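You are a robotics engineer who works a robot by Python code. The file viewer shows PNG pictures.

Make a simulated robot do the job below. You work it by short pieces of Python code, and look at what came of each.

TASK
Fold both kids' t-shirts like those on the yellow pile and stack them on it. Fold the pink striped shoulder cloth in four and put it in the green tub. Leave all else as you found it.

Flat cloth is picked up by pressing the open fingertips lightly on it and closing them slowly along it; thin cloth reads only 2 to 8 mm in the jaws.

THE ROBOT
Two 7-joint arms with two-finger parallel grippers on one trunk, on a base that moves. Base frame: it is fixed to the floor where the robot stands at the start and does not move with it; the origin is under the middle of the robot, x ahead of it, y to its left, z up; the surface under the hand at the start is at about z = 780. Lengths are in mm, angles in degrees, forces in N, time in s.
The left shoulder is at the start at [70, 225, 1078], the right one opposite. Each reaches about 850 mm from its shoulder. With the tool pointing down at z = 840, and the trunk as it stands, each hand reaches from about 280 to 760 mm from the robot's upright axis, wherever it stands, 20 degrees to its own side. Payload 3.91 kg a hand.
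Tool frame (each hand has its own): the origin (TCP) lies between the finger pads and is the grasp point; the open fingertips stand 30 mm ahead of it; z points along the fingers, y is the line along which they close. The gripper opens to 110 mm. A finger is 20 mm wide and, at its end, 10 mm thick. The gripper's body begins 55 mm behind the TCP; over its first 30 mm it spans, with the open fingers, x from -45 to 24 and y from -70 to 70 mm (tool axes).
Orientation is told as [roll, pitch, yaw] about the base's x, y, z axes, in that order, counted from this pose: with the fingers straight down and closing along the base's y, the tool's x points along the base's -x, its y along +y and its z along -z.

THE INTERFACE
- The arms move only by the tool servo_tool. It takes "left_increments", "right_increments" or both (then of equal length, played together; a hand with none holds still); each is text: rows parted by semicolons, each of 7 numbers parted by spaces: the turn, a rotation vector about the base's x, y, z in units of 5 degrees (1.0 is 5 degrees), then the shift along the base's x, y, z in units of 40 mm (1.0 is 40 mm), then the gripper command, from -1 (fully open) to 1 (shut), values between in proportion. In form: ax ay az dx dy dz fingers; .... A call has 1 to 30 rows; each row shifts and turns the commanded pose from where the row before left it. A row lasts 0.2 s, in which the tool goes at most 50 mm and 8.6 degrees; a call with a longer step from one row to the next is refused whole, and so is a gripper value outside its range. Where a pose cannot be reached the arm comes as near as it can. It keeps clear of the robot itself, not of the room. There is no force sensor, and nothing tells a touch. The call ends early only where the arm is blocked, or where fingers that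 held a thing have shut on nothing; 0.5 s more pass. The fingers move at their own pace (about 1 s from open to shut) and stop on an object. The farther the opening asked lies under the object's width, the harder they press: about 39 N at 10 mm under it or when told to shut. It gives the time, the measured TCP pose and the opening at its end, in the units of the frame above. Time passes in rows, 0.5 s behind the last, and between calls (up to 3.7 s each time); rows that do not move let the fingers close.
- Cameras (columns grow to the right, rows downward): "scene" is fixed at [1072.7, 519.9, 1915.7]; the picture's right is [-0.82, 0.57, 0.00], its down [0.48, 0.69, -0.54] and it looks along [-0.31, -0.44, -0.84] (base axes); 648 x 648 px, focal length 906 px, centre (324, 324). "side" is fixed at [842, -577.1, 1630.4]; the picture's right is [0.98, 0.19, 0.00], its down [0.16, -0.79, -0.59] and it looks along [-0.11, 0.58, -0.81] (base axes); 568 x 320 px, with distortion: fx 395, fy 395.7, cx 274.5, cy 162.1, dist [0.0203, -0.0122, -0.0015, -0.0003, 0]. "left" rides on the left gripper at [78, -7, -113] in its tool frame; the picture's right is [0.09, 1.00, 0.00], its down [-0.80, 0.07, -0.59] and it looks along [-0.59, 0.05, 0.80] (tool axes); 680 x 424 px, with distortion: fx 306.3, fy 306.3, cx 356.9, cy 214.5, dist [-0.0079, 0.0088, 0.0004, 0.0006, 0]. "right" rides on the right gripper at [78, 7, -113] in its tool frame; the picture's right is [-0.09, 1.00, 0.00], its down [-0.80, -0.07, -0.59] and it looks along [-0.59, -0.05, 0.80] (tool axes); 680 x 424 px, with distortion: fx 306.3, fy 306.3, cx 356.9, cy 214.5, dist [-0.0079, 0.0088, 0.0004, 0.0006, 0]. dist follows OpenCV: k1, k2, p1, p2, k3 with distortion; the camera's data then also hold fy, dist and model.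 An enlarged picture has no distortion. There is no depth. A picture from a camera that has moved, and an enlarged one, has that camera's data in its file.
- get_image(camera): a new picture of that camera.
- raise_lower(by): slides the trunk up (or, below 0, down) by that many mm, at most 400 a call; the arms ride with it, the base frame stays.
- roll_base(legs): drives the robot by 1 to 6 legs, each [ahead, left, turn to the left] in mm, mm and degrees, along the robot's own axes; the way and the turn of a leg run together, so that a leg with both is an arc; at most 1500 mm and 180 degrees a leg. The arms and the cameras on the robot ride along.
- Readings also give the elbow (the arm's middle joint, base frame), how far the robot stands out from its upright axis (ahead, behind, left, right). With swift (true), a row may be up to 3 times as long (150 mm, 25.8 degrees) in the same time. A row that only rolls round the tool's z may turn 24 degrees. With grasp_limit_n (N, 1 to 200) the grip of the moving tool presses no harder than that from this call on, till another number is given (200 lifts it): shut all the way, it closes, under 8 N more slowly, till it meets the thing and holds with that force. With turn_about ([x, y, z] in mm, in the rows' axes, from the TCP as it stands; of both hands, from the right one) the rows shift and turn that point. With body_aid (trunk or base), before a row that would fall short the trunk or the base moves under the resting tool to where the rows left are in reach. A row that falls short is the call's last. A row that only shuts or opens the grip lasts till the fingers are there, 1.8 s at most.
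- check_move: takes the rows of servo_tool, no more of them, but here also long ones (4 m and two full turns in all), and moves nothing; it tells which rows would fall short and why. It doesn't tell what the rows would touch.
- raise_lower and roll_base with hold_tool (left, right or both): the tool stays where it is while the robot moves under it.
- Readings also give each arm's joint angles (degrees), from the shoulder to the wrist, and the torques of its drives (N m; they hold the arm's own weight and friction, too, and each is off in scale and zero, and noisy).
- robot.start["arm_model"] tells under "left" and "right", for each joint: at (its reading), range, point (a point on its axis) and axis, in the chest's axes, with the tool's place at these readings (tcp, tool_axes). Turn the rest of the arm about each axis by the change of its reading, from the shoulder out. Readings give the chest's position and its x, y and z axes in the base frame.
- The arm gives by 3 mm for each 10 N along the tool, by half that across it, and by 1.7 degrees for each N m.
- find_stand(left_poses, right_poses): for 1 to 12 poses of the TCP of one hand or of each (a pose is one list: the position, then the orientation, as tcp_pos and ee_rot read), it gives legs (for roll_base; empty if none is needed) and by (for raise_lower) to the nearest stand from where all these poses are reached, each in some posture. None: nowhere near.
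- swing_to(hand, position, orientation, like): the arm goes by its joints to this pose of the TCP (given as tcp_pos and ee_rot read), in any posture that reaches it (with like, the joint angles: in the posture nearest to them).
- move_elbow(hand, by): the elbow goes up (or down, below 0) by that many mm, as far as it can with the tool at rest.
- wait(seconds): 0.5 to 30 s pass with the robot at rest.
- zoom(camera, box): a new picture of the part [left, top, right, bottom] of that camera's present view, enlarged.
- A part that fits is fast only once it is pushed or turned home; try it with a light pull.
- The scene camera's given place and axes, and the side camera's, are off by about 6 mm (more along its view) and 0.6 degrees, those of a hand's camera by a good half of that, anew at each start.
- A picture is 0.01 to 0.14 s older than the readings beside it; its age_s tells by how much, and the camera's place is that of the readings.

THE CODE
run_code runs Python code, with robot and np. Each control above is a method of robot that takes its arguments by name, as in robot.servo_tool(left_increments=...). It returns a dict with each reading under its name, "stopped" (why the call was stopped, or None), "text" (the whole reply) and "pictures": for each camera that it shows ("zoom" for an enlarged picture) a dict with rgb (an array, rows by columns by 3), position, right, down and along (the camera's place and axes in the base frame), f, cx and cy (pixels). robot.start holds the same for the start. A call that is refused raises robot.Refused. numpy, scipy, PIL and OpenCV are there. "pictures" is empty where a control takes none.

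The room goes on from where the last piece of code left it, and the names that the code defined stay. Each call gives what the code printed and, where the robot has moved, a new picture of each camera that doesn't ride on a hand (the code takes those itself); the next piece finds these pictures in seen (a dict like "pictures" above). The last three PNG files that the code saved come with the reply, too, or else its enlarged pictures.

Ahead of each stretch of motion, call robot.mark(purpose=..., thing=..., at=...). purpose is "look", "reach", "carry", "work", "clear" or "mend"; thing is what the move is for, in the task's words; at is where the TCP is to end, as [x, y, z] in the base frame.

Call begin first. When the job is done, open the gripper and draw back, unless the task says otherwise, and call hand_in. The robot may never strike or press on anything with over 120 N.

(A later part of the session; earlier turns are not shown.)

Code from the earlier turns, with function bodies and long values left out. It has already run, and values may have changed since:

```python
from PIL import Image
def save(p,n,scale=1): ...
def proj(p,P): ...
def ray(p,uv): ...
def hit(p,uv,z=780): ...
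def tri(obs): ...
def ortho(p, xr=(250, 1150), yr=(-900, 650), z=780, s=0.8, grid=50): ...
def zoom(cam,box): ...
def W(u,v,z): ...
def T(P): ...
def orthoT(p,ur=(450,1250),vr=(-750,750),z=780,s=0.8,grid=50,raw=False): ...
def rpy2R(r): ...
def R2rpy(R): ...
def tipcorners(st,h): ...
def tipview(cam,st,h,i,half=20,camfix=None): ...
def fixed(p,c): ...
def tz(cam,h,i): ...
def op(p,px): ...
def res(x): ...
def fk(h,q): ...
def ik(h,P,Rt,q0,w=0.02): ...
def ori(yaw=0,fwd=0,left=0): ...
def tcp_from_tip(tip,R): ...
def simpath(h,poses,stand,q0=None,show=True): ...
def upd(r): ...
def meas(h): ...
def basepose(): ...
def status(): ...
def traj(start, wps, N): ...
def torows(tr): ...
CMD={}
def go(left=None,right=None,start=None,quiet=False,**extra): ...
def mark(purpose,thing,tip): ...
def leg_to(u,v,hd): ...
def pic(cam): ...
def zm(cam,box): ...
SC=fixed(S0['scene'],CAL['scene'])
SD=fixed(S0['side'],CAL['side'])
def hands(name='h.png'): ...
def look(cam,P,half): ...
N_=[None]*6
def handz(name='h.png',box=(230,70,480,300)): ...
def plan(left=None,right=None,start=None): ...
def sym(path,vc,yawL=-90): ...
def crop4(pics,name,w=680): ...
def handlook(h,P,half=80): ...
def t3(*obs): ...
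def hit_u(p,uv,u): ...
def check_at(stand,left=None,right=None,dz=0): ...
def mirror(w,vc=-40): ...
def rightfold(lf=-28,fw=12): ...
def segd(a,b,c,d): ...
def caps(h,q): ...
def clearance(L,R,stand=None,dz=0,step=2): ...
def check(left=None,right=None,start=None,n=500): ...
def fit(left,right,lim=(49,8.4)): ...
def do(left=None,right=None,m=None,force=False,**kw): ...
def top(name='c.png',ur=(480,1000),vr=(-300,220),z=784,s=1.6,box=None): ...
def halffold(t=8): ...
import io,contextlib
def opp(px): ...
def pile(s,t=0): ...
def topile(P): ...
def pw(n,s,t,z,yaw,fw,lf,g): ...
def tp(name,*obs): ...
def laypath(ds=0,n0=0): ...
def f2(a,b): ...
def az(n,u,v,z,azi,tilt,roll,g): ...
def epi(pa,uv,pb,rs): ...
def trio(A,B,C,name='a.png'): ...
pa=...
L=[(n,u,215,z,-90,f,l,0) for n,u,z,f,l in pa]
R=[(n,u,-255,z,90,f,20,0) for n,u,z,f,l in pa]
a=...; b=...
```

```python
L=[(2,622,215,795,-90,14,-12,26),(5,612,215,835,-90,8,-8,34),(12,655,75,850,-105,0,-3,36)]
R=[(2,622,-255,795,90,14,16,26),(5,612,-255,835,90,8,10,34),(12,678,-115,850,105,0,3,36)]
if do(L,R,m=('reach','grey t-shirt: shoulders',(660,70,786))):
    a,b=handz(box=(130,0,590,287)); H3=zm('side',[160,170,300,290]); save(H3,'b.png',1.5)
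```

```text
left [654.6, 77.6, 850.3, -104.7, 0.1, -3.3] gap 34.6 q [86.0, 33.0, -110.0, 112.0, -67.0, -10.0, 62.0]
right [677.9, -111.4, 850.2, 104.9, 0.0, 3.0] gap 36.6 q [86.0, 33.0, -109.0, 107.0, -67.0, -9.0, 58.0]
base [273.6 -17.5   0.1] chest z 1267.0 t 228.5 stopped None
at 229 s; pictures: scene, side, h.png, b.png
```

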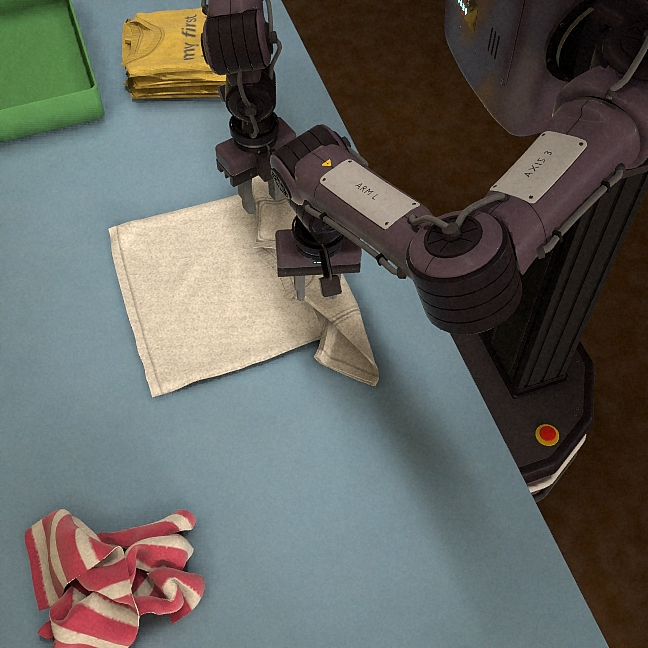

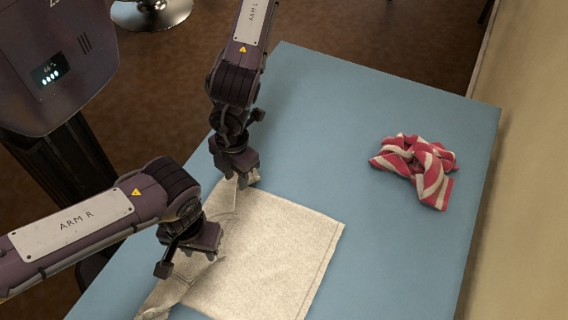

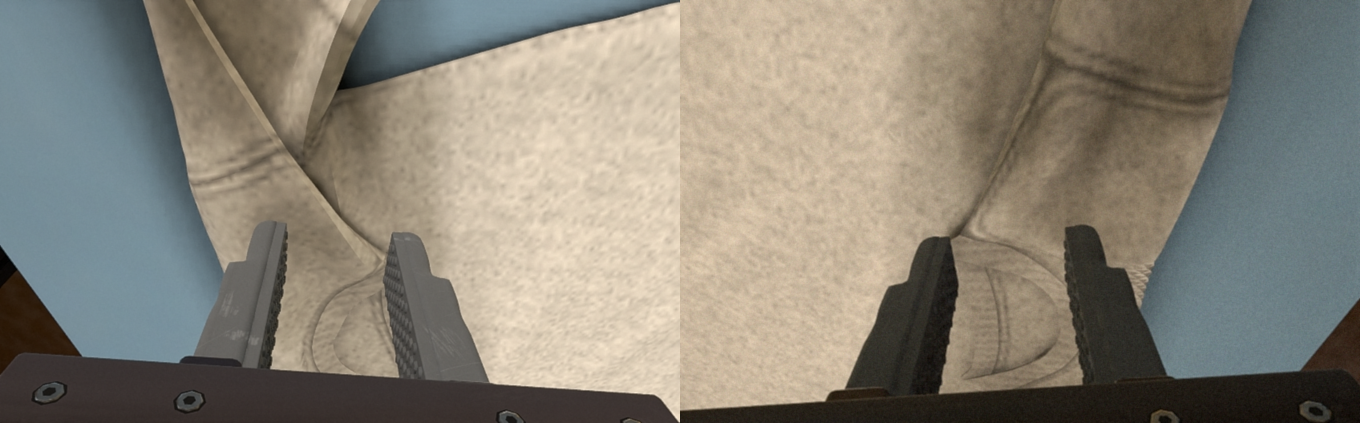

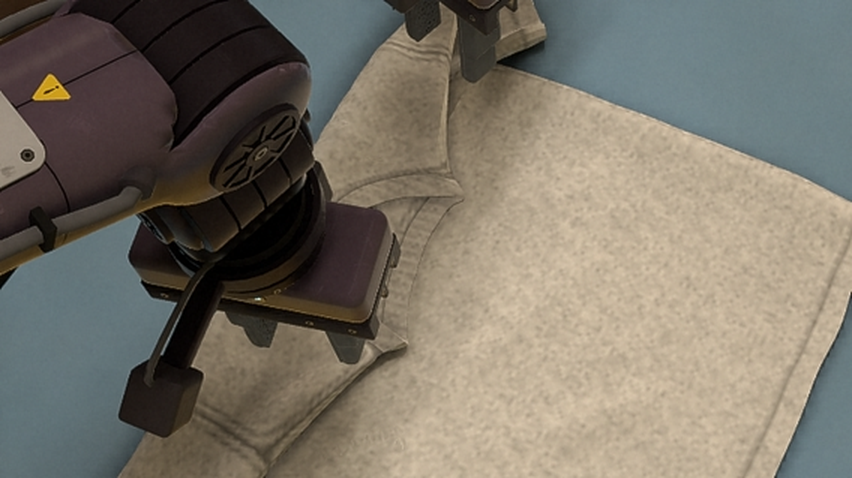

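```python
t3((a,(384,262)),(H3,(447/1.5,175/1.5))); t3((b,(968-680,232)),(H3,(378/1.5,352/1.5))); t3((b,(1046-680,62)),(H3,(270/1.5,465/1.5)))
for uv in ((384,262),(335,205),(288,148),(240,80)): print(T(hit(a,uv,793)).round())
for uv in ((288,232),(325,160),(366,62)): print(T(hit(b,uv,790)).round())
```

```text
[672.6  30.  789.9] [0.7, 0.7]
[694.6 -83.9 788.1] [0.7, 0.7]
[ 672.6 -161.1  778.8] [0.8, 0.8]
[672.  32. 793.]
[653.  67. 793.]
[637.  96. 793.]
[625. 124. 793.]
[695. -86. 790.]
[ 683. -123.  790.]
[ 674. -162.  790.]
at 229 s; pictures: none, as the robot has not moved
```

```python
L=[(6,645,59,805,-68,0,-2,30),(9,644.5,58,784.5,-63,0,-2,30),(10,*N_,30),(14,*N_,0),(16,*N_,0),(20,628,58,825,-70,3,-2,0)]
R=[(6,673,-117,805,79,0,2,30),(9,672.5,-117,784.5,75,0,2,30),(10,*N_,30),(14,*N_,0),(16,*N_,0),(20,650,-117,830,80,3,2,0)]
if do(L,R): a,b=handz(box=(130,0,590,287))
```

```text
left [627.7, 60.1, 825.2, -69.8, 3.0, -2.2] gap 2.6 q [79.0, 30.0, -109.0, 113.0, -68.0, -21.0, 101.0]
right [649.5, -113.2, 830.4, 79.7, 2.8, 2.1] gap 2.4 q [81.0, 34.0, -108.0, 112.0, -68.0, -18.0, 86.0]
base [273.6 -17.5   0.1] chest z 1267.3 t 240.1 stopped None
at 240 s; pictures: scene, side, h.png
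```

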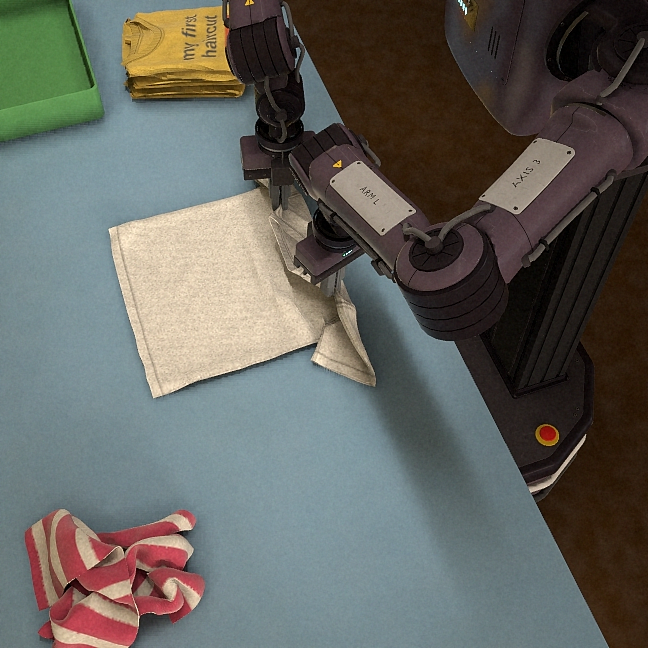

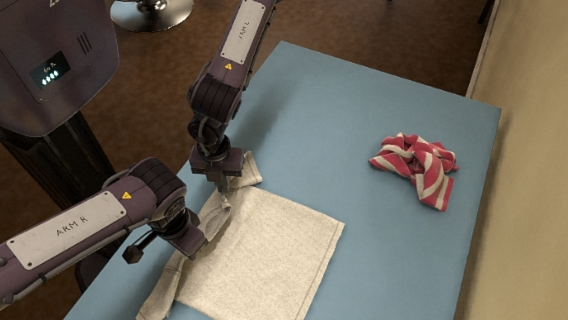

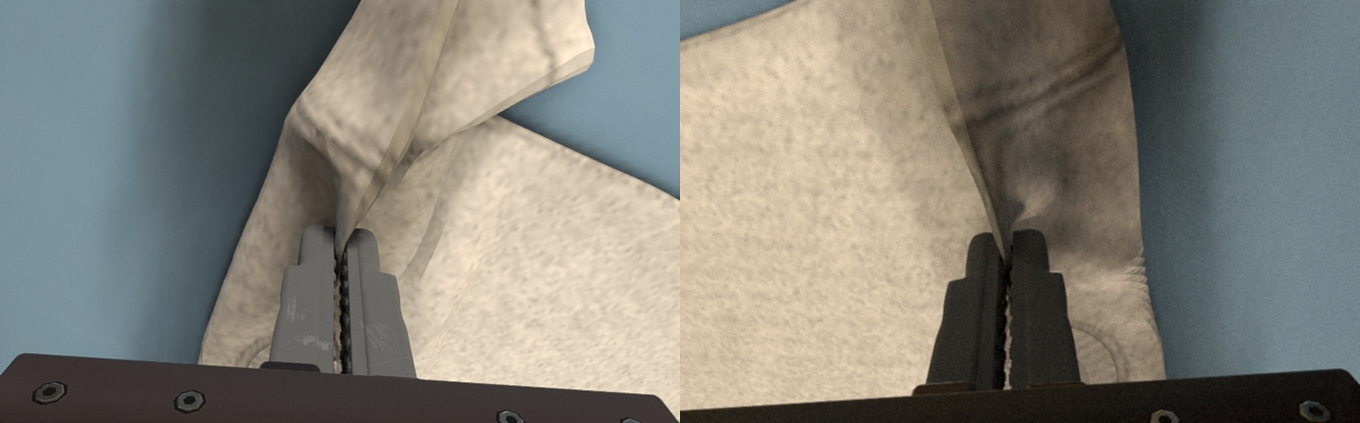

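```python
L=[(5,575,60,842,-90,8,-2,0),(10,532,62,798,-108,16,-2,0),(12,521,62,795,-110,14,-2,24),(15,500,62,797,-110,4,-2,28),(19,540,100,890,-110,0,-2,32)]
R=[(5,585,-117,848,92,8,2,0),(10,533,-117,798,106,16,2,0),(12,522,-117,795,108,14,2,24),(15,500,-117,797,108,4,2,28),(19,540,-150,890,100,0,2,32)]
if do(L,R,m=('work','grey t-shirt: turn the collar part out flat',(532,62,798))):
    top(ur=(460,1000),vr=(-320,280),s=1.5); H3=zm('side',[110,160,370,320]); save(H3,'b.png',1.6)
```

```text
left [539.5, 102.8, 890.3, -109.8, 0.1, -2.0] gap 30.6 q [91.0, 39.0, -113.0, 137.0, -72.0, -16.0, 76.0]
right [540.1, -145.8, 890.2, 100.0, -0.0, 1.8] gap 31.4 q [90.0, 42.0, -113.0, 138.0, -72.0, -17.0, 83.0]
base [273.6 -17.5   0.1] chest z 1269.0 t 244.5 stopped None
at 245 s; pictures: scene, side, c.png, b.png
```

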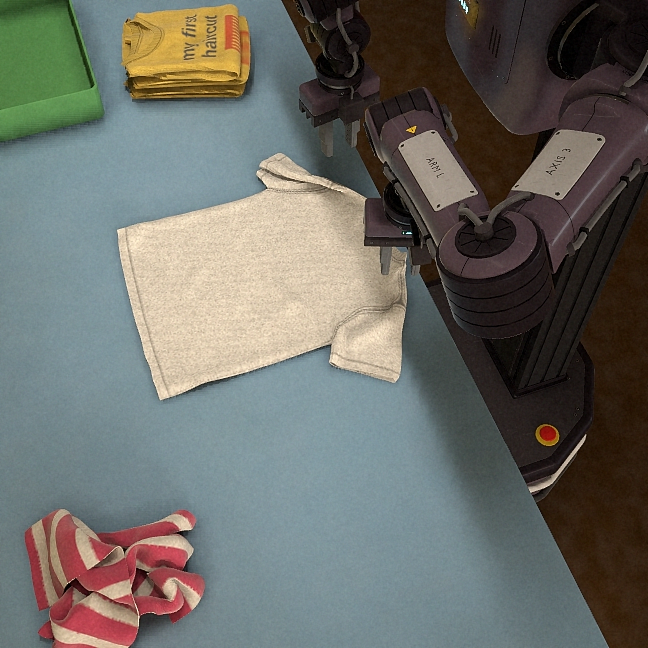

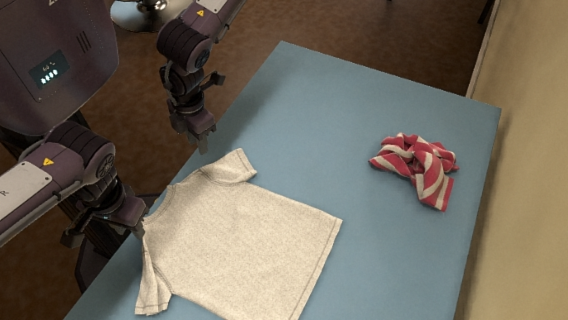

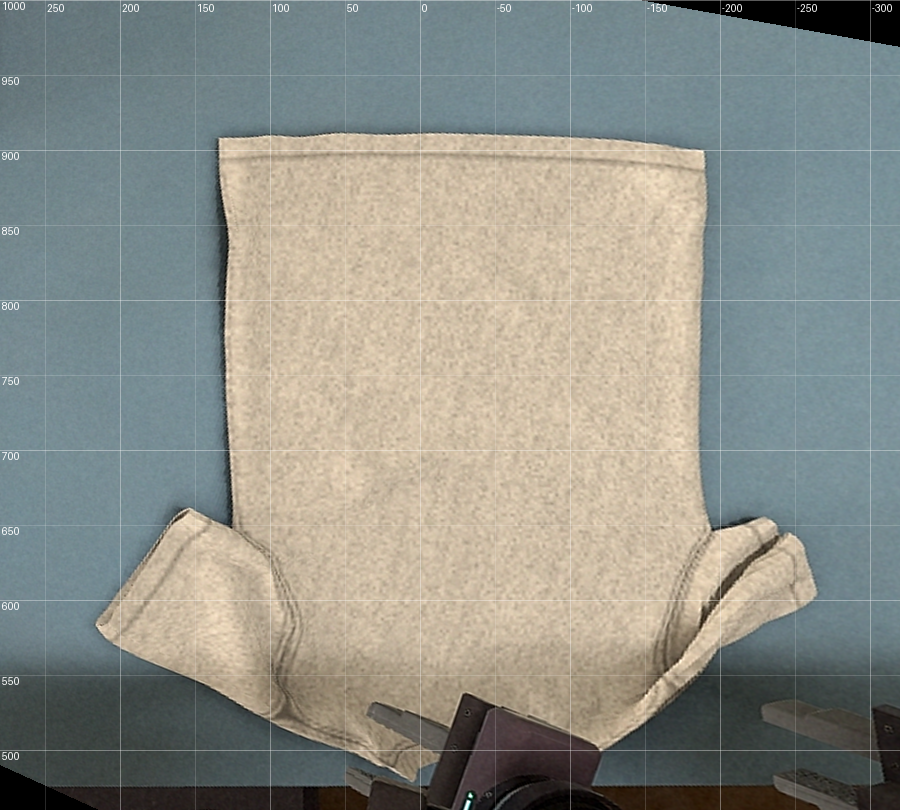

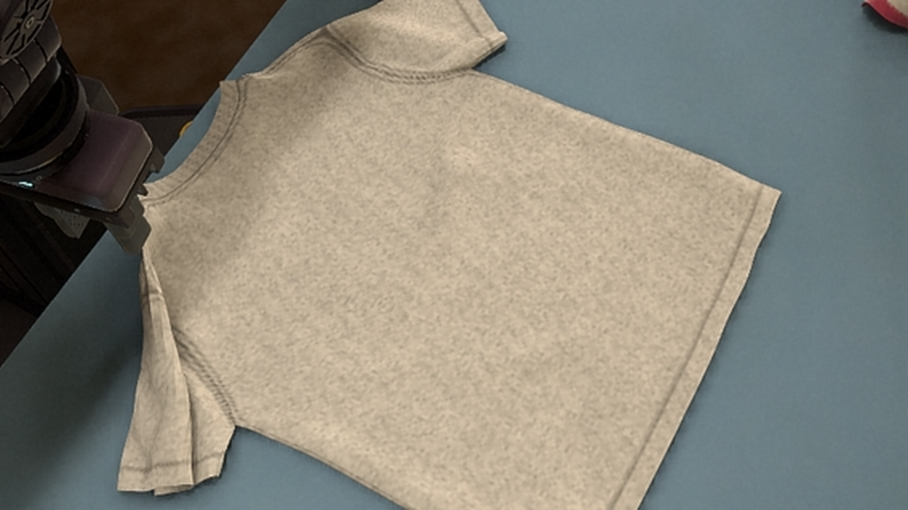

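```python
for uv in ((221,81),(141,200),(325,27),(150,298),(192,487),(187,375),(118,490)): print(T(hit(H3,(uv[0]/1.6,uv[1]/1.6),785)).round())
t3((H3,(192/1.6,487/1.6)),(SC,(260,163.5)))
def gfold():
    L=[(14,615,-180,860,-200,0,0,30),(17,625,-235,785,-223,0,0,30),(20,605,-200,860,-190,0,0,0),(24,585,-90,890,-150,0,0,0),(28,578,0,805,-113,0,0,0)]
    R=[(14,860,-190,850,8,0,0,32),(17,882,-174,780,0,0,0,32),(20,882,-165,805,0,0,0,0),(24,882,-125,825,0,6,-12,0),(28,882,-92,795,0,12,-26,0),(30,882,-45,795,0,4,-8,0)]
    return L,R
for s,dz in (((310,-35,0),0),((310,-35,0),-110)):
    L,R=gfold(); check_at(s,L,R,dz)
```

```text
[477.  26. 785.]
[485. -87. 785.]
[522. 107. 785.]
[ 539. -146.  785.]
[ 644. -239.  785.]
[ 596. -180.  785.]
[ 602. -262.  785.]
[ 646.  -240.   794.7] [1.6, 1.6]
STEP left [41.8 13.6]
STEP right [34.1 10.6]
left hand would fall short: row 16, 17, 18, 19 (row 16: the arm would meet the robot's body; short by 40.0 mm and 9.0 degrees; another posture of the arm reaches the last pose; with body_aid the robot looks for a place from which the rows are in reach)
STEP left [42.7 13.6]
STEP right [35.4 10.6]
left hand would fall short: row 16, 17, 18, 19 (row 16: the arm would meet the robot's body; short by 31.0 mm and 7.0 degrees; another posture of the arm reaches the last pose; with body_aid the robot looks for a place from which the rows are in reach)
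at 245 s; pictures: scene, side
```

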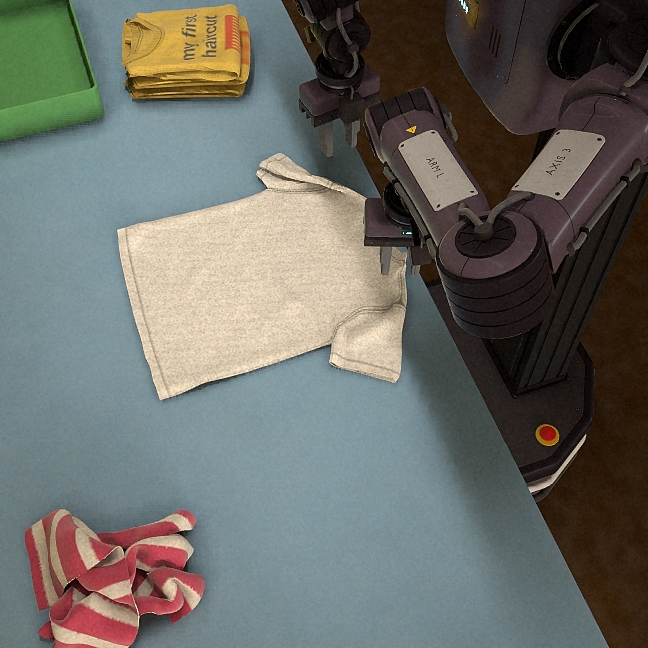

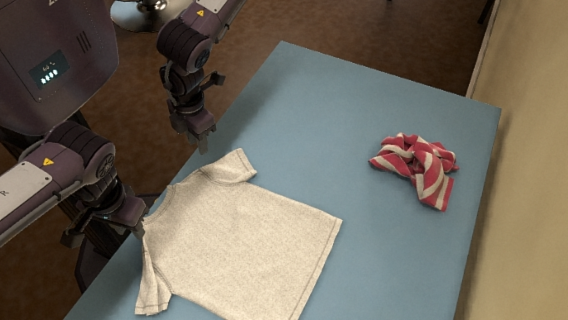

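```python
def q_at(stand,left,right,dz=0):
    b=basepose(); d=np.array([b[0]-stand[0],b[1]-stand[1],-dz])
    sh=lambda w: None if w is None else [(x[0],*[None if x[1+i] is None else x[1+i]+d[i] for i in range(3)],*x[4:]) for x in w]
    with contextlib.redirect_stdout(io.StringIO()): kw,_=plan(sh(left),sh(right))
    t=robot.check_move(**kw)['text']
    return 'ok' if 'every row' in t else ' | '.join(l[:110] for l in t.split('\n'))
L,R=gfold()
R2=[(14,615,120,860,150,0,0,30),(17,608,180,780,142,0,0,30),(20,600,150,860,150,0,0,0),(24,598,50,890,180,0,0,0),(28,598,-60,805,215,0,0,0)]
L2=mirror(R,-31)
for s,dz in (((305,-70,0),-110),((305,-90,0),-110),((305,-80,0),0),((305,-80,0),-50)): print(s,dz,q_at(s,L,R,dz))
for s,dz in (((305,0,0),-110),((305,20,0),-110),((305,20,0),0)): print(s,dz,q_at(s,L2,R2,dz))
```

```text
(305, -70, 0) -110 right hand would fall short: row 28 (row 28: the arm would meet the robot's body; short by 5.0 mm and 1.0 degr
(305, -90, 0) -110 right hand would fall short: row 27, 28, 29, 30 (row 27: the arm would meet the robot's body; short by 5.0 mm 
(305, -80, 0) 0 right hand would fall short: row 28 (row 28: the arm would meet the robot's body; short by 13.0 mm and 2.0 deg
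(305, -80, 0) -50 right hand would fall short: row 27, 28, 29, 30 (row 27: the arm would meet the robot's body; short by 6.0 mm 
(305, 0, 0) -110 right hand would fall short: row 17 (row 17: the arm would meet the robot's body; short by 22.0 mm and 2.0 deg
(305, 20, 0) -110 left hand would fall short: row 28, 29 (row 28: the arm would meet the robot's body; short by 11.0 mm and 1.0 
(305, 20, 0) 0 left hand would fall short: row 27 (row 27: the arm would meet the robot's body; short by 14.0 mm and 4.0 degr
at 245 s; pictures: scene, side
```

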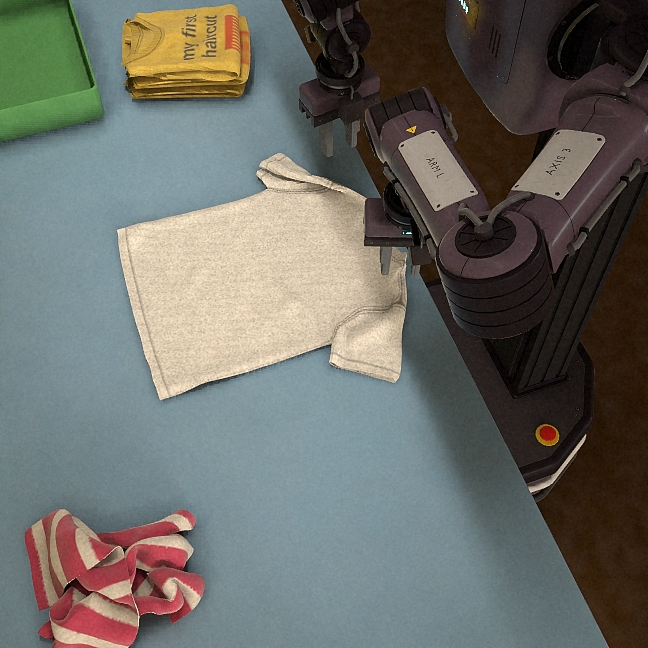

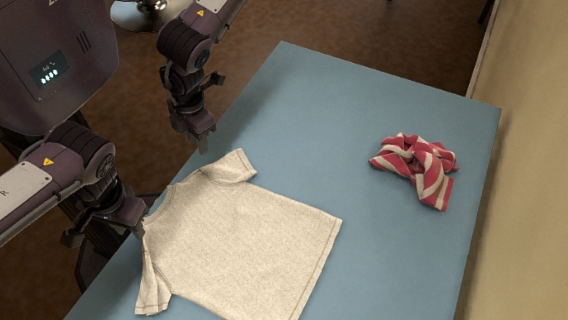

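```python
mark('reach','grey t-shirt: right cuff and hem corner',(625,-235,785))
upd(robot.roll_base(legs=[leg_to(305,-80,0)])); CMD.clear()
L=[(10,612,-170,865,-190,0,0,30),(15,624,-232,812,-223,0,0,30)]
R=[(10,850,-205,860,25,0,0,32),(15,882,-175,803,0,0,0,32)]
clearance(L,R)
if do(L,R): a,b=handz(box=(180,30,540,260))
```

```text
arm clearance [157, 122, 58, 40, 54, 52, 50, 40]
left [624.2, -231.4, 812.2, -223.1, -0.2, 0.1] gap 30.6 q [84.0, -20.0, -117.0, 79.0, -64.0, -1.0, -33.0]
right [881.9, -174.3, 802.2, 0.1, -0.1, 0.1] gap 31.4 q [78.0, 9.0, -106.0, 50.0, -68.0, 2.0, 133.0]
base [300.1 -81.7  -0.1] chest z 1269.4 t 250.6 stopped None
at 251 s; pictures: scene, side, h.png
```

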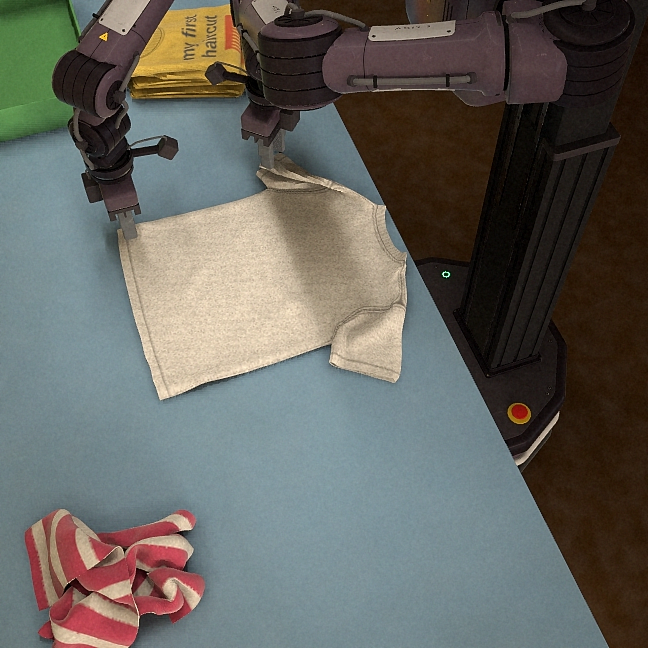

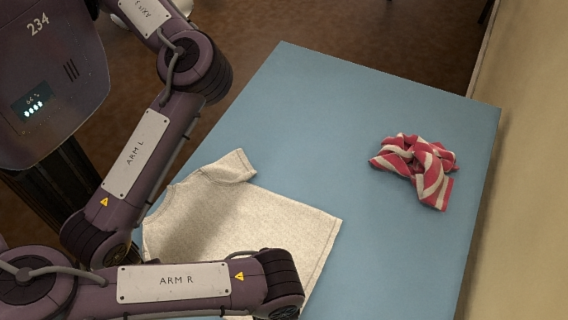

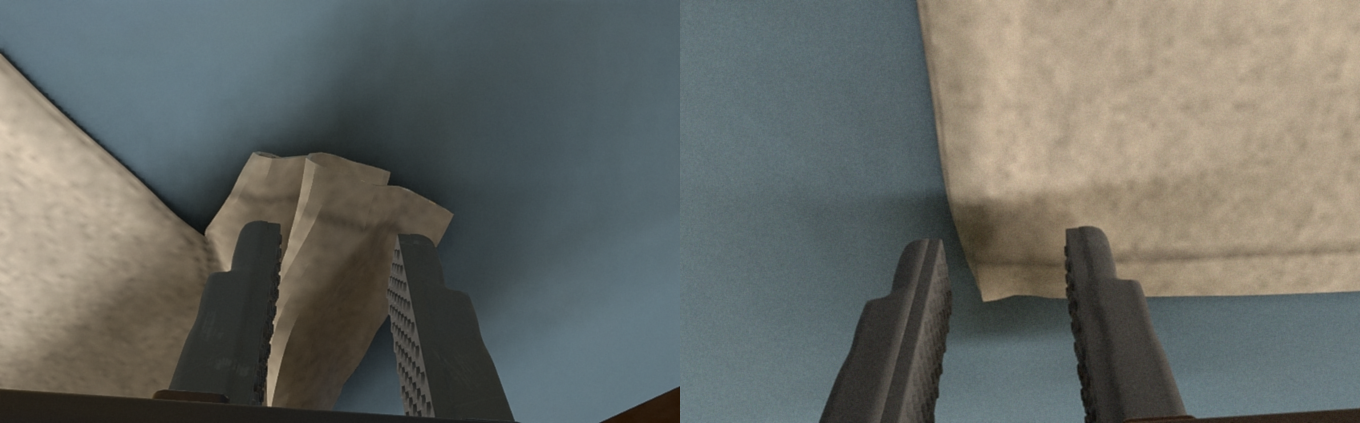

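```python
print(T(hit(a,(298,215),796)).round(),T(hit(a,(310,157),795)).round(),T(hit(b,(983-680,300),784)).round(),T(hit(b,(950-680,200),785)).round())
L=[(2,626,-228,800,-223,0,0,28),(4,626,-228,786,-223,0,0,28),(5,*N_,28),(9,*N_,0),(10,*N_,0)]
R=[(2,881,-174,792,0,0,0,31),(4,881,-174,779,0,0,0,31),(5,*N_,31),(9,*N_,0),(10,*N_,0)]
if do(L,R): a,b=handz(box=(180,30,540,260)); print(T(hit(SC,(160,399),783)).round())
```

```text
[ 635. -227.  796.] [ 646. -240.  795.] [ 904. -184.  784.] [ 869. -189.  785.]
left [625.0, -227.0, 786.1, -223.0, -0.2, 0.2] gap 2.6 q [77.0, -18.0, -115.0, 74.0, -67.0, -7.0, -39.0]
right [882.4, -172.6, 782.6, 0.2, 0.2, 0.0] gap 3.0 q [76.0, 8.0, -108.0, 46.0, -66.0, 2.0, 132.0]
base [300.1 -81.7  -0.2] chest z 1268.4 t 259.1 stopped None
[908. 132. 783.]
at 259 s; pictures: scene, side, h.png
```

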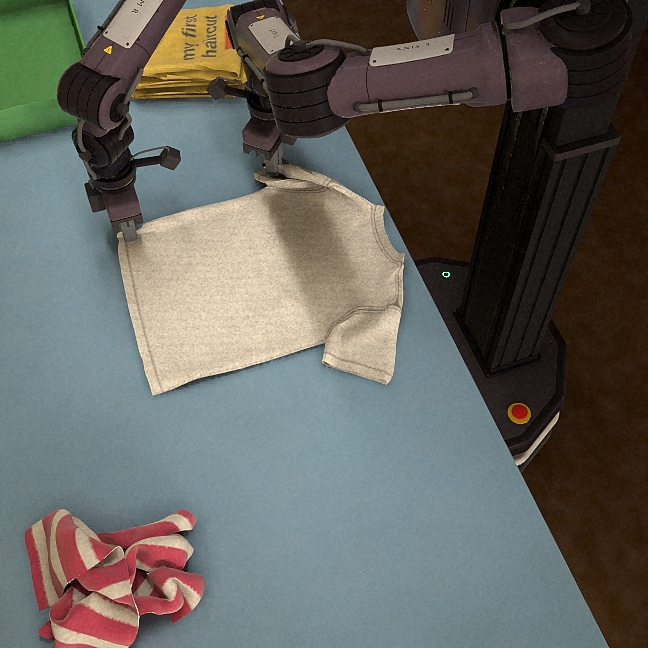

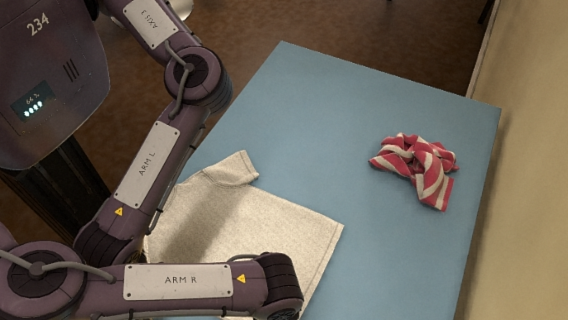

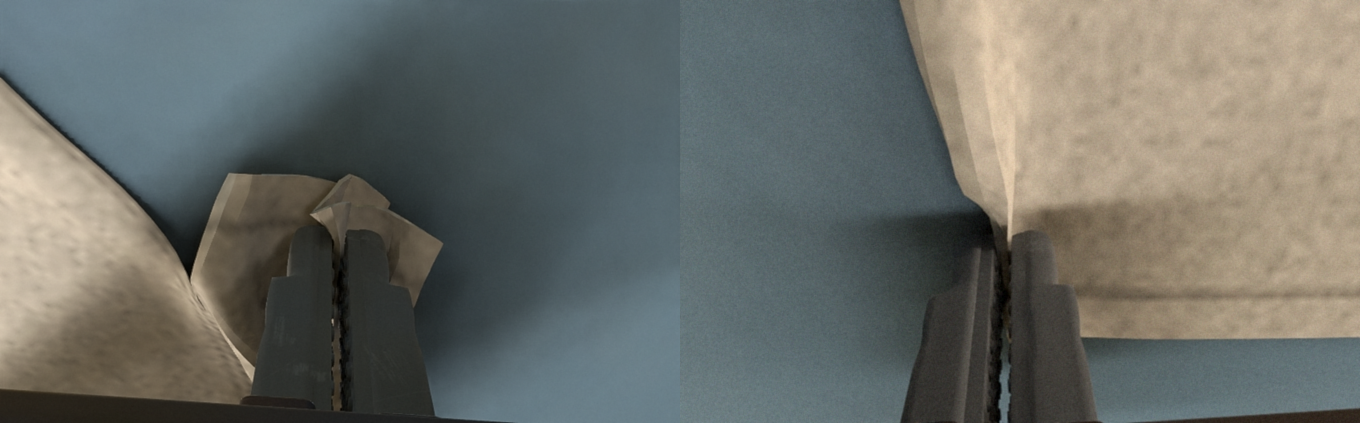

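```python
L=[(3,612,-215,835,-205,0,0,0),(8,595,-140,885,-172,0,0,0),(12,588,-65,860,-142,0,0,0),(16,586,-15,806,-115,0,0,0)]
R=[(3,882,-169,797,0,0,-2,0),(8,882,-140,822,0,5,-9,0),(12,883,-117,813,0,9,-15,0),(16,884,-100,795,0,11,-18,0)]
if do(L,R,m=('work','grey t-shirt: fold the right side in',(586,-15,806))):
    a,b=hands(); p1=top(ur=(460,960),vr=(-220,250),s=1.5)
    z2=zm('side',[130,170,370,320]); I=np.hstack([np.asarray(Image.open('c.png')),np.asarray(orthoT([z2],(460,960),(-220,150),785,1.5))]); Image.fromarray(I).save('c.png')
```

```text
left [586.0, -15.0, 805.7, -115.2, -0.3, -0.1] gap 2.6 q [82.0, 21.0, -119.0, 118.0, -65.0, -22.0, 69.0]
right [883.6, -100.0, 794.6, -0.1, 10.7, -17.8] gap 2.9 q [75.0, -17.0, -117.0, 29.0, -73.0, -8.0, 143.0]
base [300.1 -81.7  -0.1] chest z 1268.5 t 263.5 stopped None
at 263 s; pictures: scene, side, h.png, c.png
```

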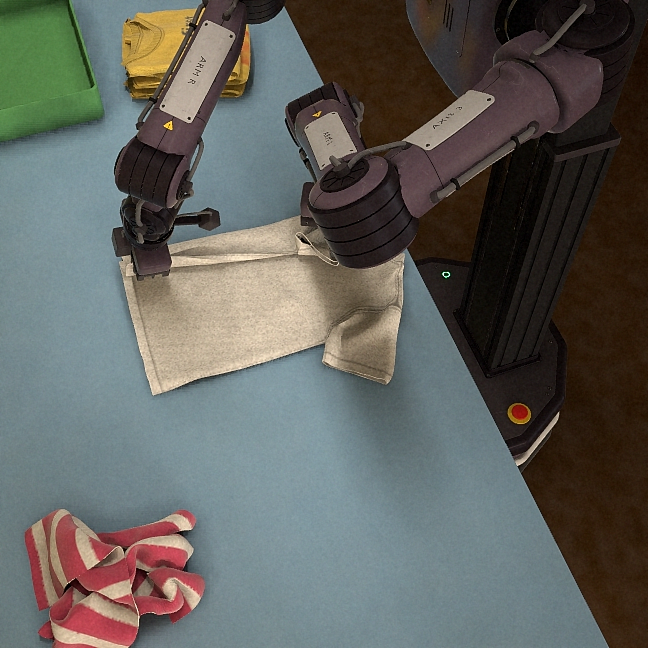

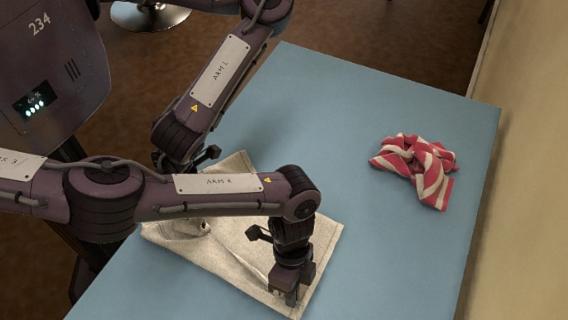

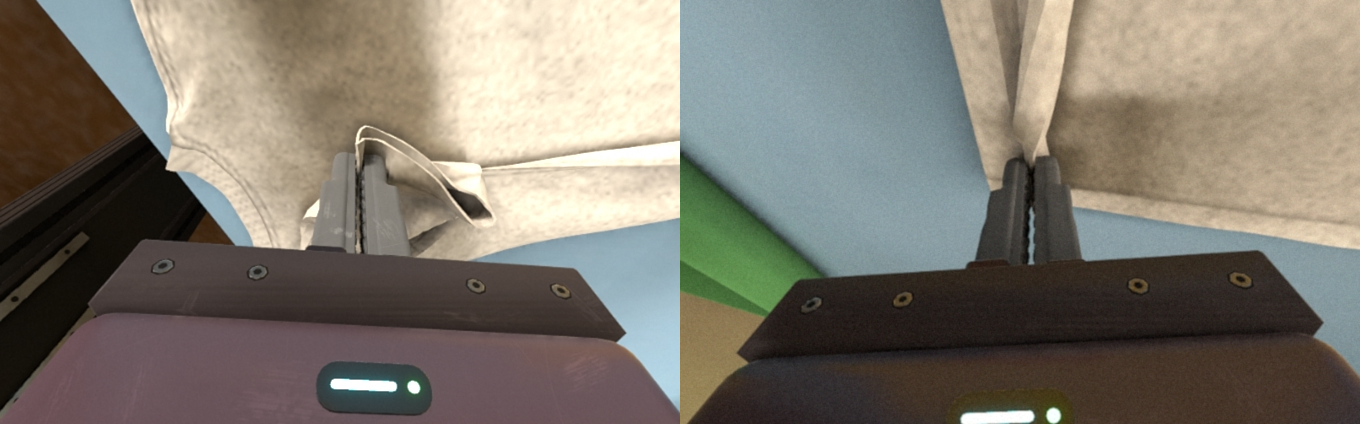

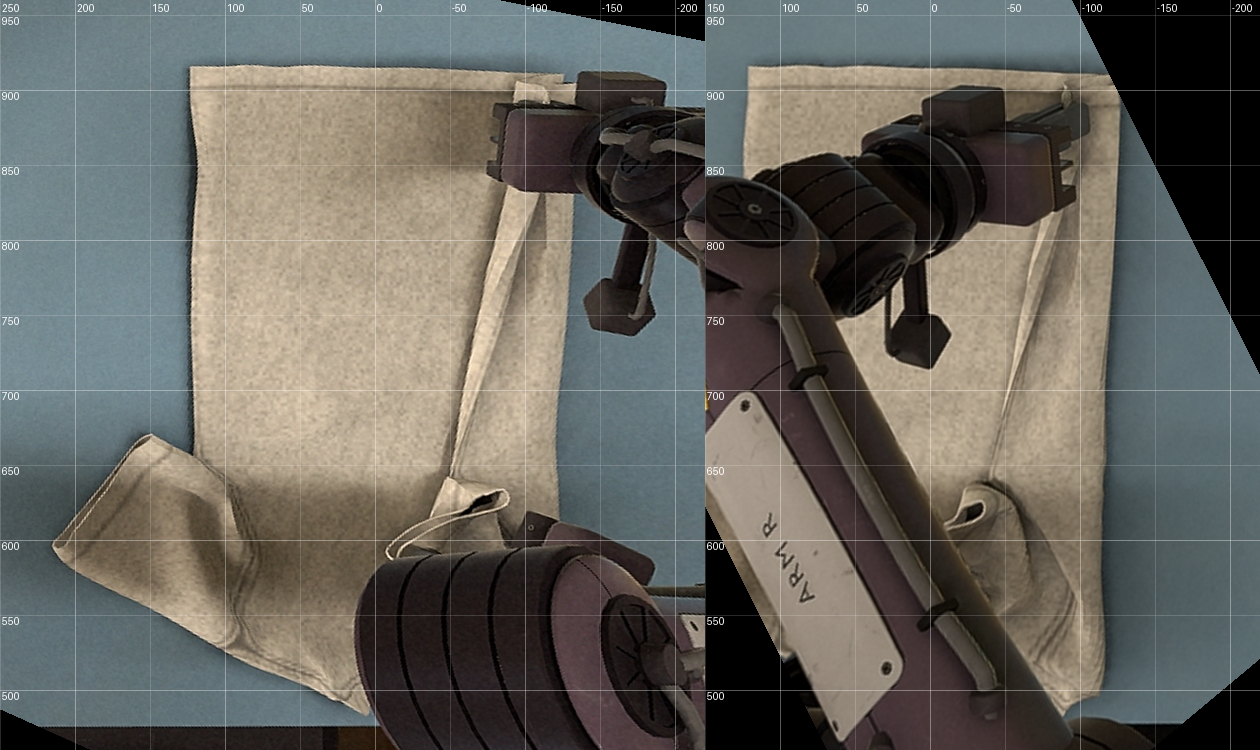

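```python
L=[(2,584,-20,799,-115,6,0,0),(4,574,-15,798,-115,6,0,24),(7,552,-3,799,-115,2,0,28),(11,590,10,880,-108,0,0,32)]
R=[(2,884,-101,792,0,10,-17,0),(4,884,-90,794,0,8,-11,24),(7,884,-55,793,0,5,-4,28),(11,870,-60,880,0,4,0,32)]
if do(L,R,m=('clear','grey t-shirt',(590,10,880))):
    a,b=hands()
```

```text
left [589.6, 10.8, 879.6, -108.0, -0.0, -0.1] gap 32.5 q [90.0, 29.0, -113.0, 130.0, -72.0, -14.0, 80.0]
right [870.1, -59.5, 879.9, 0.1, 3.9, 0.0] gap 31.8 q [84.0, -1.0, -101.0, 54.0, -75.0, -1.0, 146.0]
base [300.1 -81.7  -0.2] chest z 1269.3 t 266.8 stopped None
at 267 s; pictures: scene, side, h.png
```

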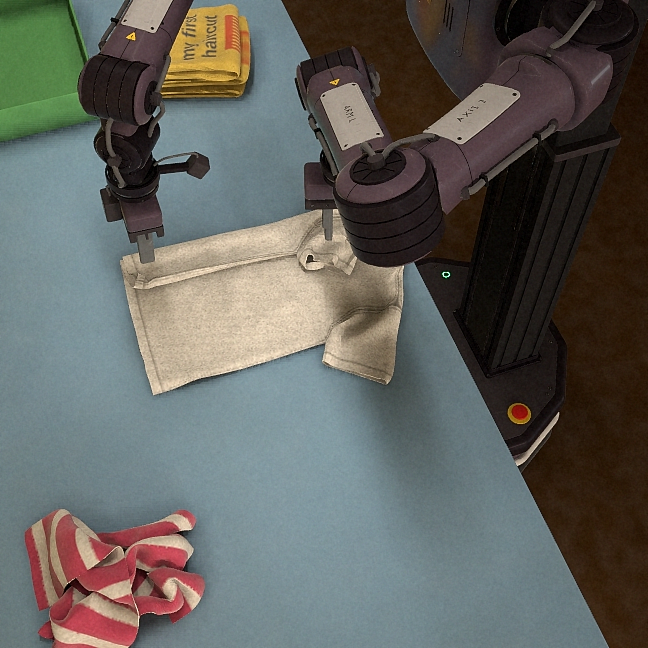

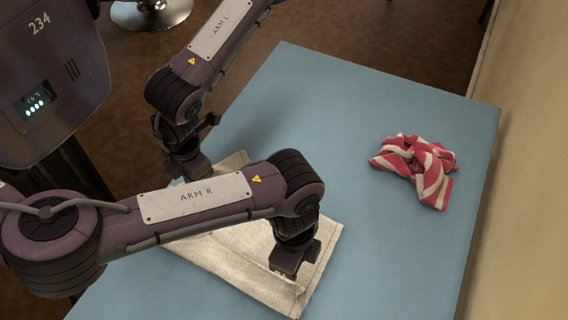

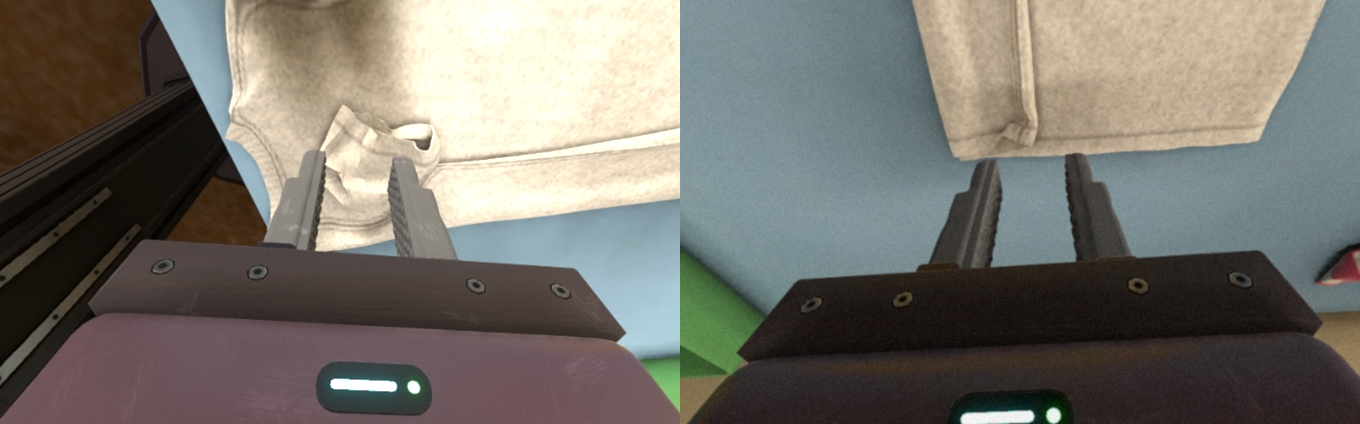

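```python
mark('reach','grey t-shirt: left cuff and hem corner',(617,179,780))
upd(robot.roll_base(legs=[leg_to(305,25,0)])); CMD.clear()
L=[(5,700,185,890,-125,0,0,31),(11,850,160,875,-158,0,0,31),(16,892,115,838,-176,0,0,31),(20,896,109,803,-180,0,0,31)]
R=[(5,790,-10,895,35,2,0,31),(11,650,40,890,85,0,0,31),(16,620,145,850,122,0,0,31),(20,617,179,805,138,0,0,31)]
clearance(L,R)
if do(L,R): a,b=handz(box=(180,30,540,260))
```

```text
arm clearance [96, 93, 64, 57, 85, 105, 105, 77, 56, 51, 48]
left [896.1, 109.5, 803.0, -180.0, -0.1, -0.2] gap 32.5 q [85.0, 2.0, -126.0, 50.0, -58.0, 19.0, -36.0]
right [616.2, 178.4, 805.7, 138.0, -0.1, -0.4] gap 31.8 q [81.0, -20.0, -116.0, 79.0, -66.0, -4.0, 52.0]
base [307.7  26.8   0.2] chest z 1269.8 t 274.0 stopped None
at 274 s; pictures: scene, side, h.png
```

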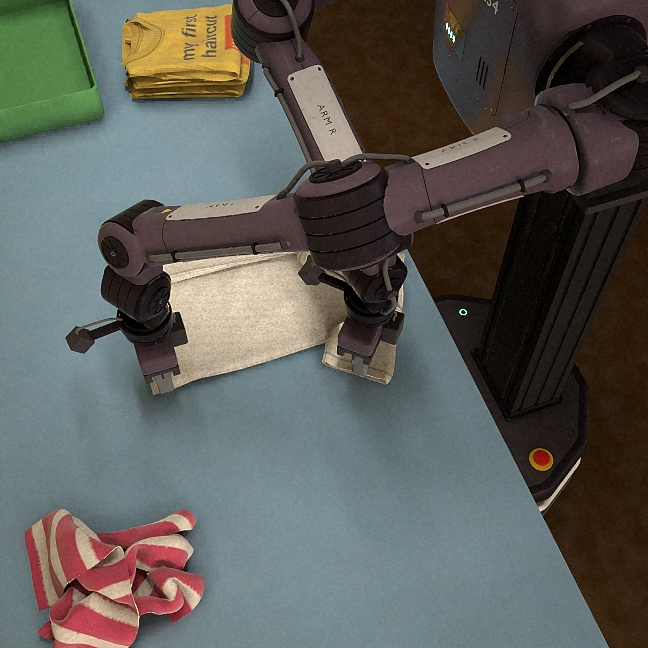

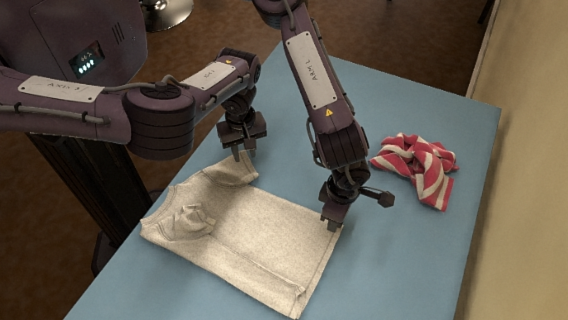

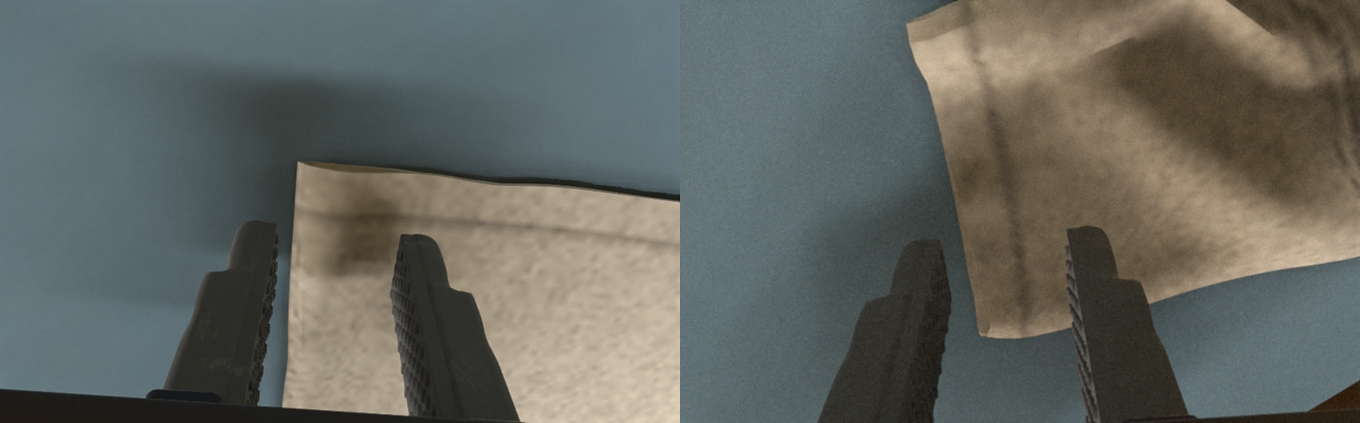

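```python
L=[(2,897,108,792,-180,0,0,31),(4,897,107,779,-180,0,0,31),(5,*N_,31),(9,*N_,0),(11,*N_,0)]
R=[(2,616,178,793,138,0,0,31),(4,616,177,779,138,0,0,31),(5,*N_,31),(9,*N_,0),(11,*N_,0)]
if do(L,R):
    a,b=handz(box=(180,30,540,260)); print(T(hit(SC,(160,399),783)).round())
    H3=zm('side',[110,160,370,320]); orthoT([H3],(460,960),(-220,200),785,1.2).save('b.png')
```

```text
left [898.0, 105.4, 782.8, -180.1, 0.3, -0.3] gap 4.2 q [82.0, -0.0, -128.0, 44.0, -56.0, 20.0, -37.0]
right [615.0, 176.4, 782.3, 138.1, -0.3, -0.2] gap 3.4 q [74.0, -18.0, -113.0, 75.0, -68.0, -10.0, 46.0]
base [307.7  26.8   0.2] chest z 1269.6 t 278.0 stopped None
[908. 132. 783.]
at 278 s; pictures: scene, side, h.png, b.png
```

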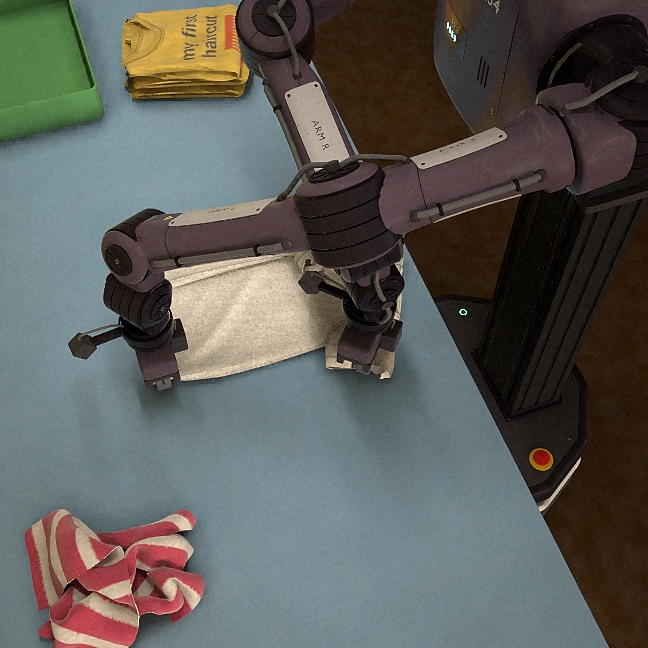

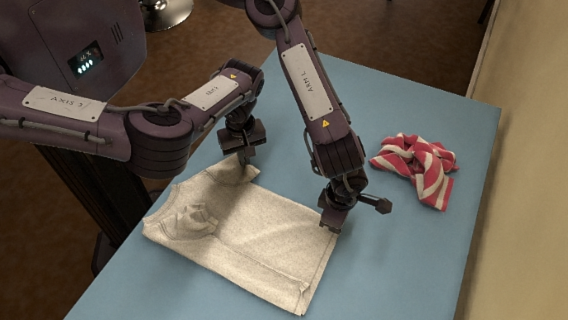

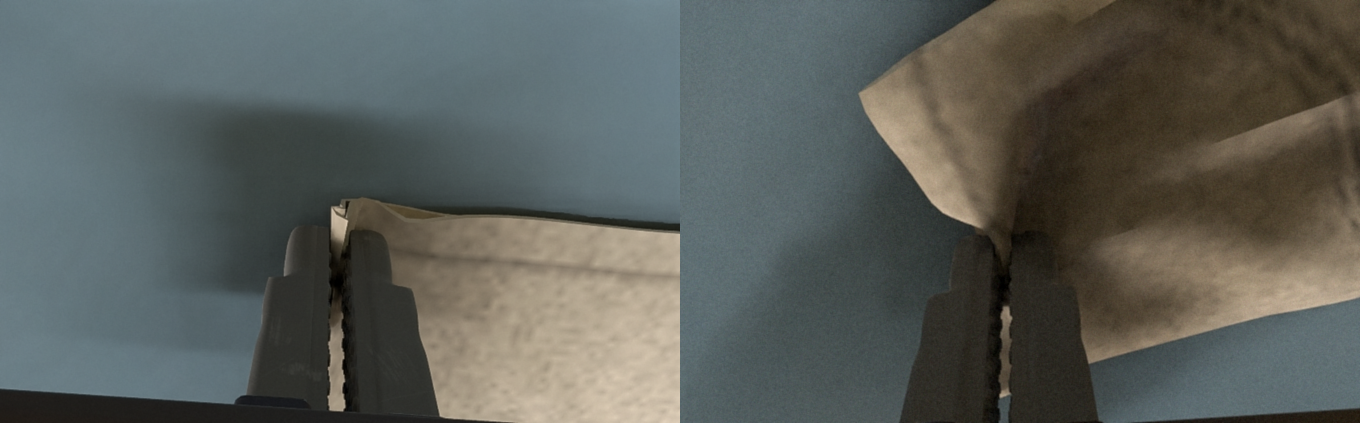

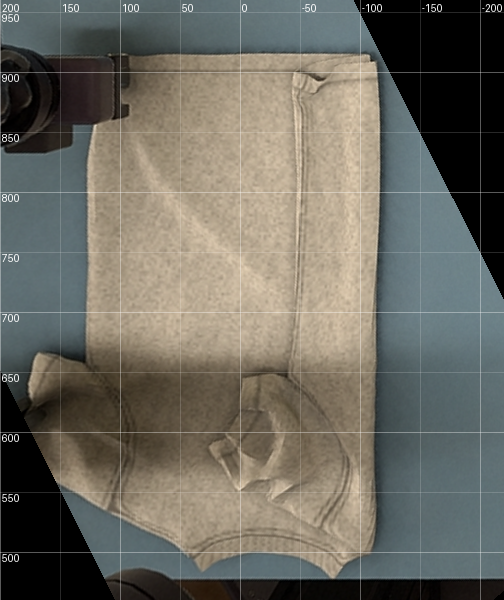

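```python
L=[(3,898,102,797,-180,0,2,0),(8,898,76,820,-180,5,9,0),(12,898,55,812,-180,9,15,0),(16,898,40,795,-180,11,18,0)]
R=[(3,613,168,820,146,0,0,0),(8,612,95,875,174,0,0,0),(12,612,20,855,200,0,0,0),(16,612,-30,808,220,0,0,0)]
if do(L,R,m=('work','grey t-shirt: fold the left side in',(612,-30,808))):
    a,b=hands(); p1=top(ur=(460,960),vr=(-200,150),s=1.5)
```

```text
NOT DONE: left hand would fall short: row 14 (row 14: the arm would meet the robot's body; short by 4.0 mm and 1.0 degrees; the last pose is in reach with the trunk moved by -50.0 mm; with body_aid the robot looks for a place from which the rows are in reach)
at 278 s; pictures: scene, side
```

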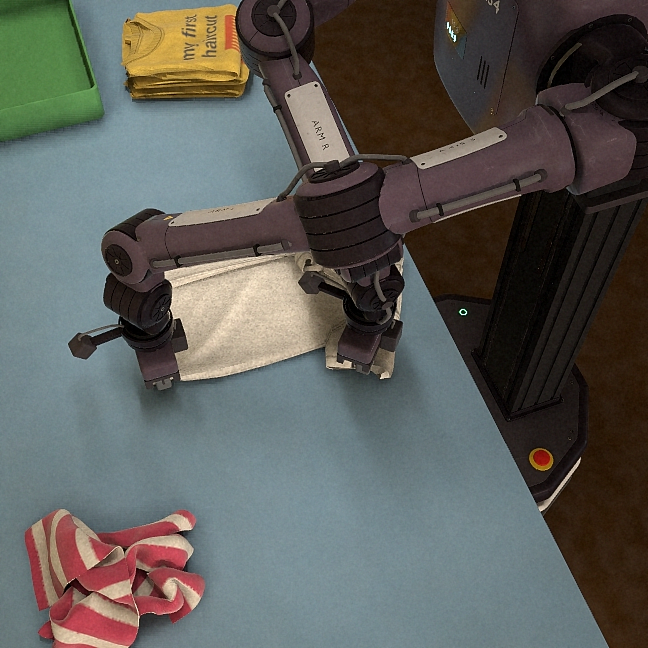

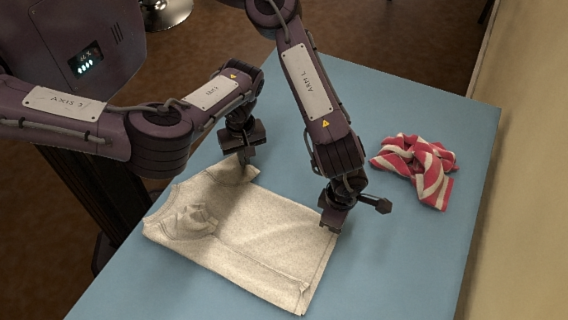

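```python
L=[(3,898,102,797,-180,1,1,0),(8,898,76,820,-180,7,7,0),(12,898,55,812,-180,12,11,0),(16,898,40,795,-180,13,14,0)]
if do(L,R,m=('work','grey t-shirt: fold the left side in',(612,-30,808))):
    p1=top(ur=(460,960),vr=(-200,150),s=1.5); b=pic('right')
    I=Image.new('RGB',(525+680,750)); I.paste(Image.open('c.png'),(0,0)); I.paste(Image.fromarray(b['rgb'].astype(np.uint8)),(525,0)); I.save('c.png')
```

```text
left [897.9, 39.8, 795.2, -180.1, 12.8, 13.8] gap 3.8 q [78.0, -15.0, -123.0, 37.0, -67.0, -2.0, -31.0]
right [611.5, -29.7, 808.7, 220.1, -0.3, -0.1] gap 3.2 q [92.0, 14.0, -128.0, 116.0, -54.0, -14.0, -33.0]
base [307.7  26.8   0.2] chest z 1268.9 t 282.4 stopped None
at 282 s; pictures: scene, side, c.png
```

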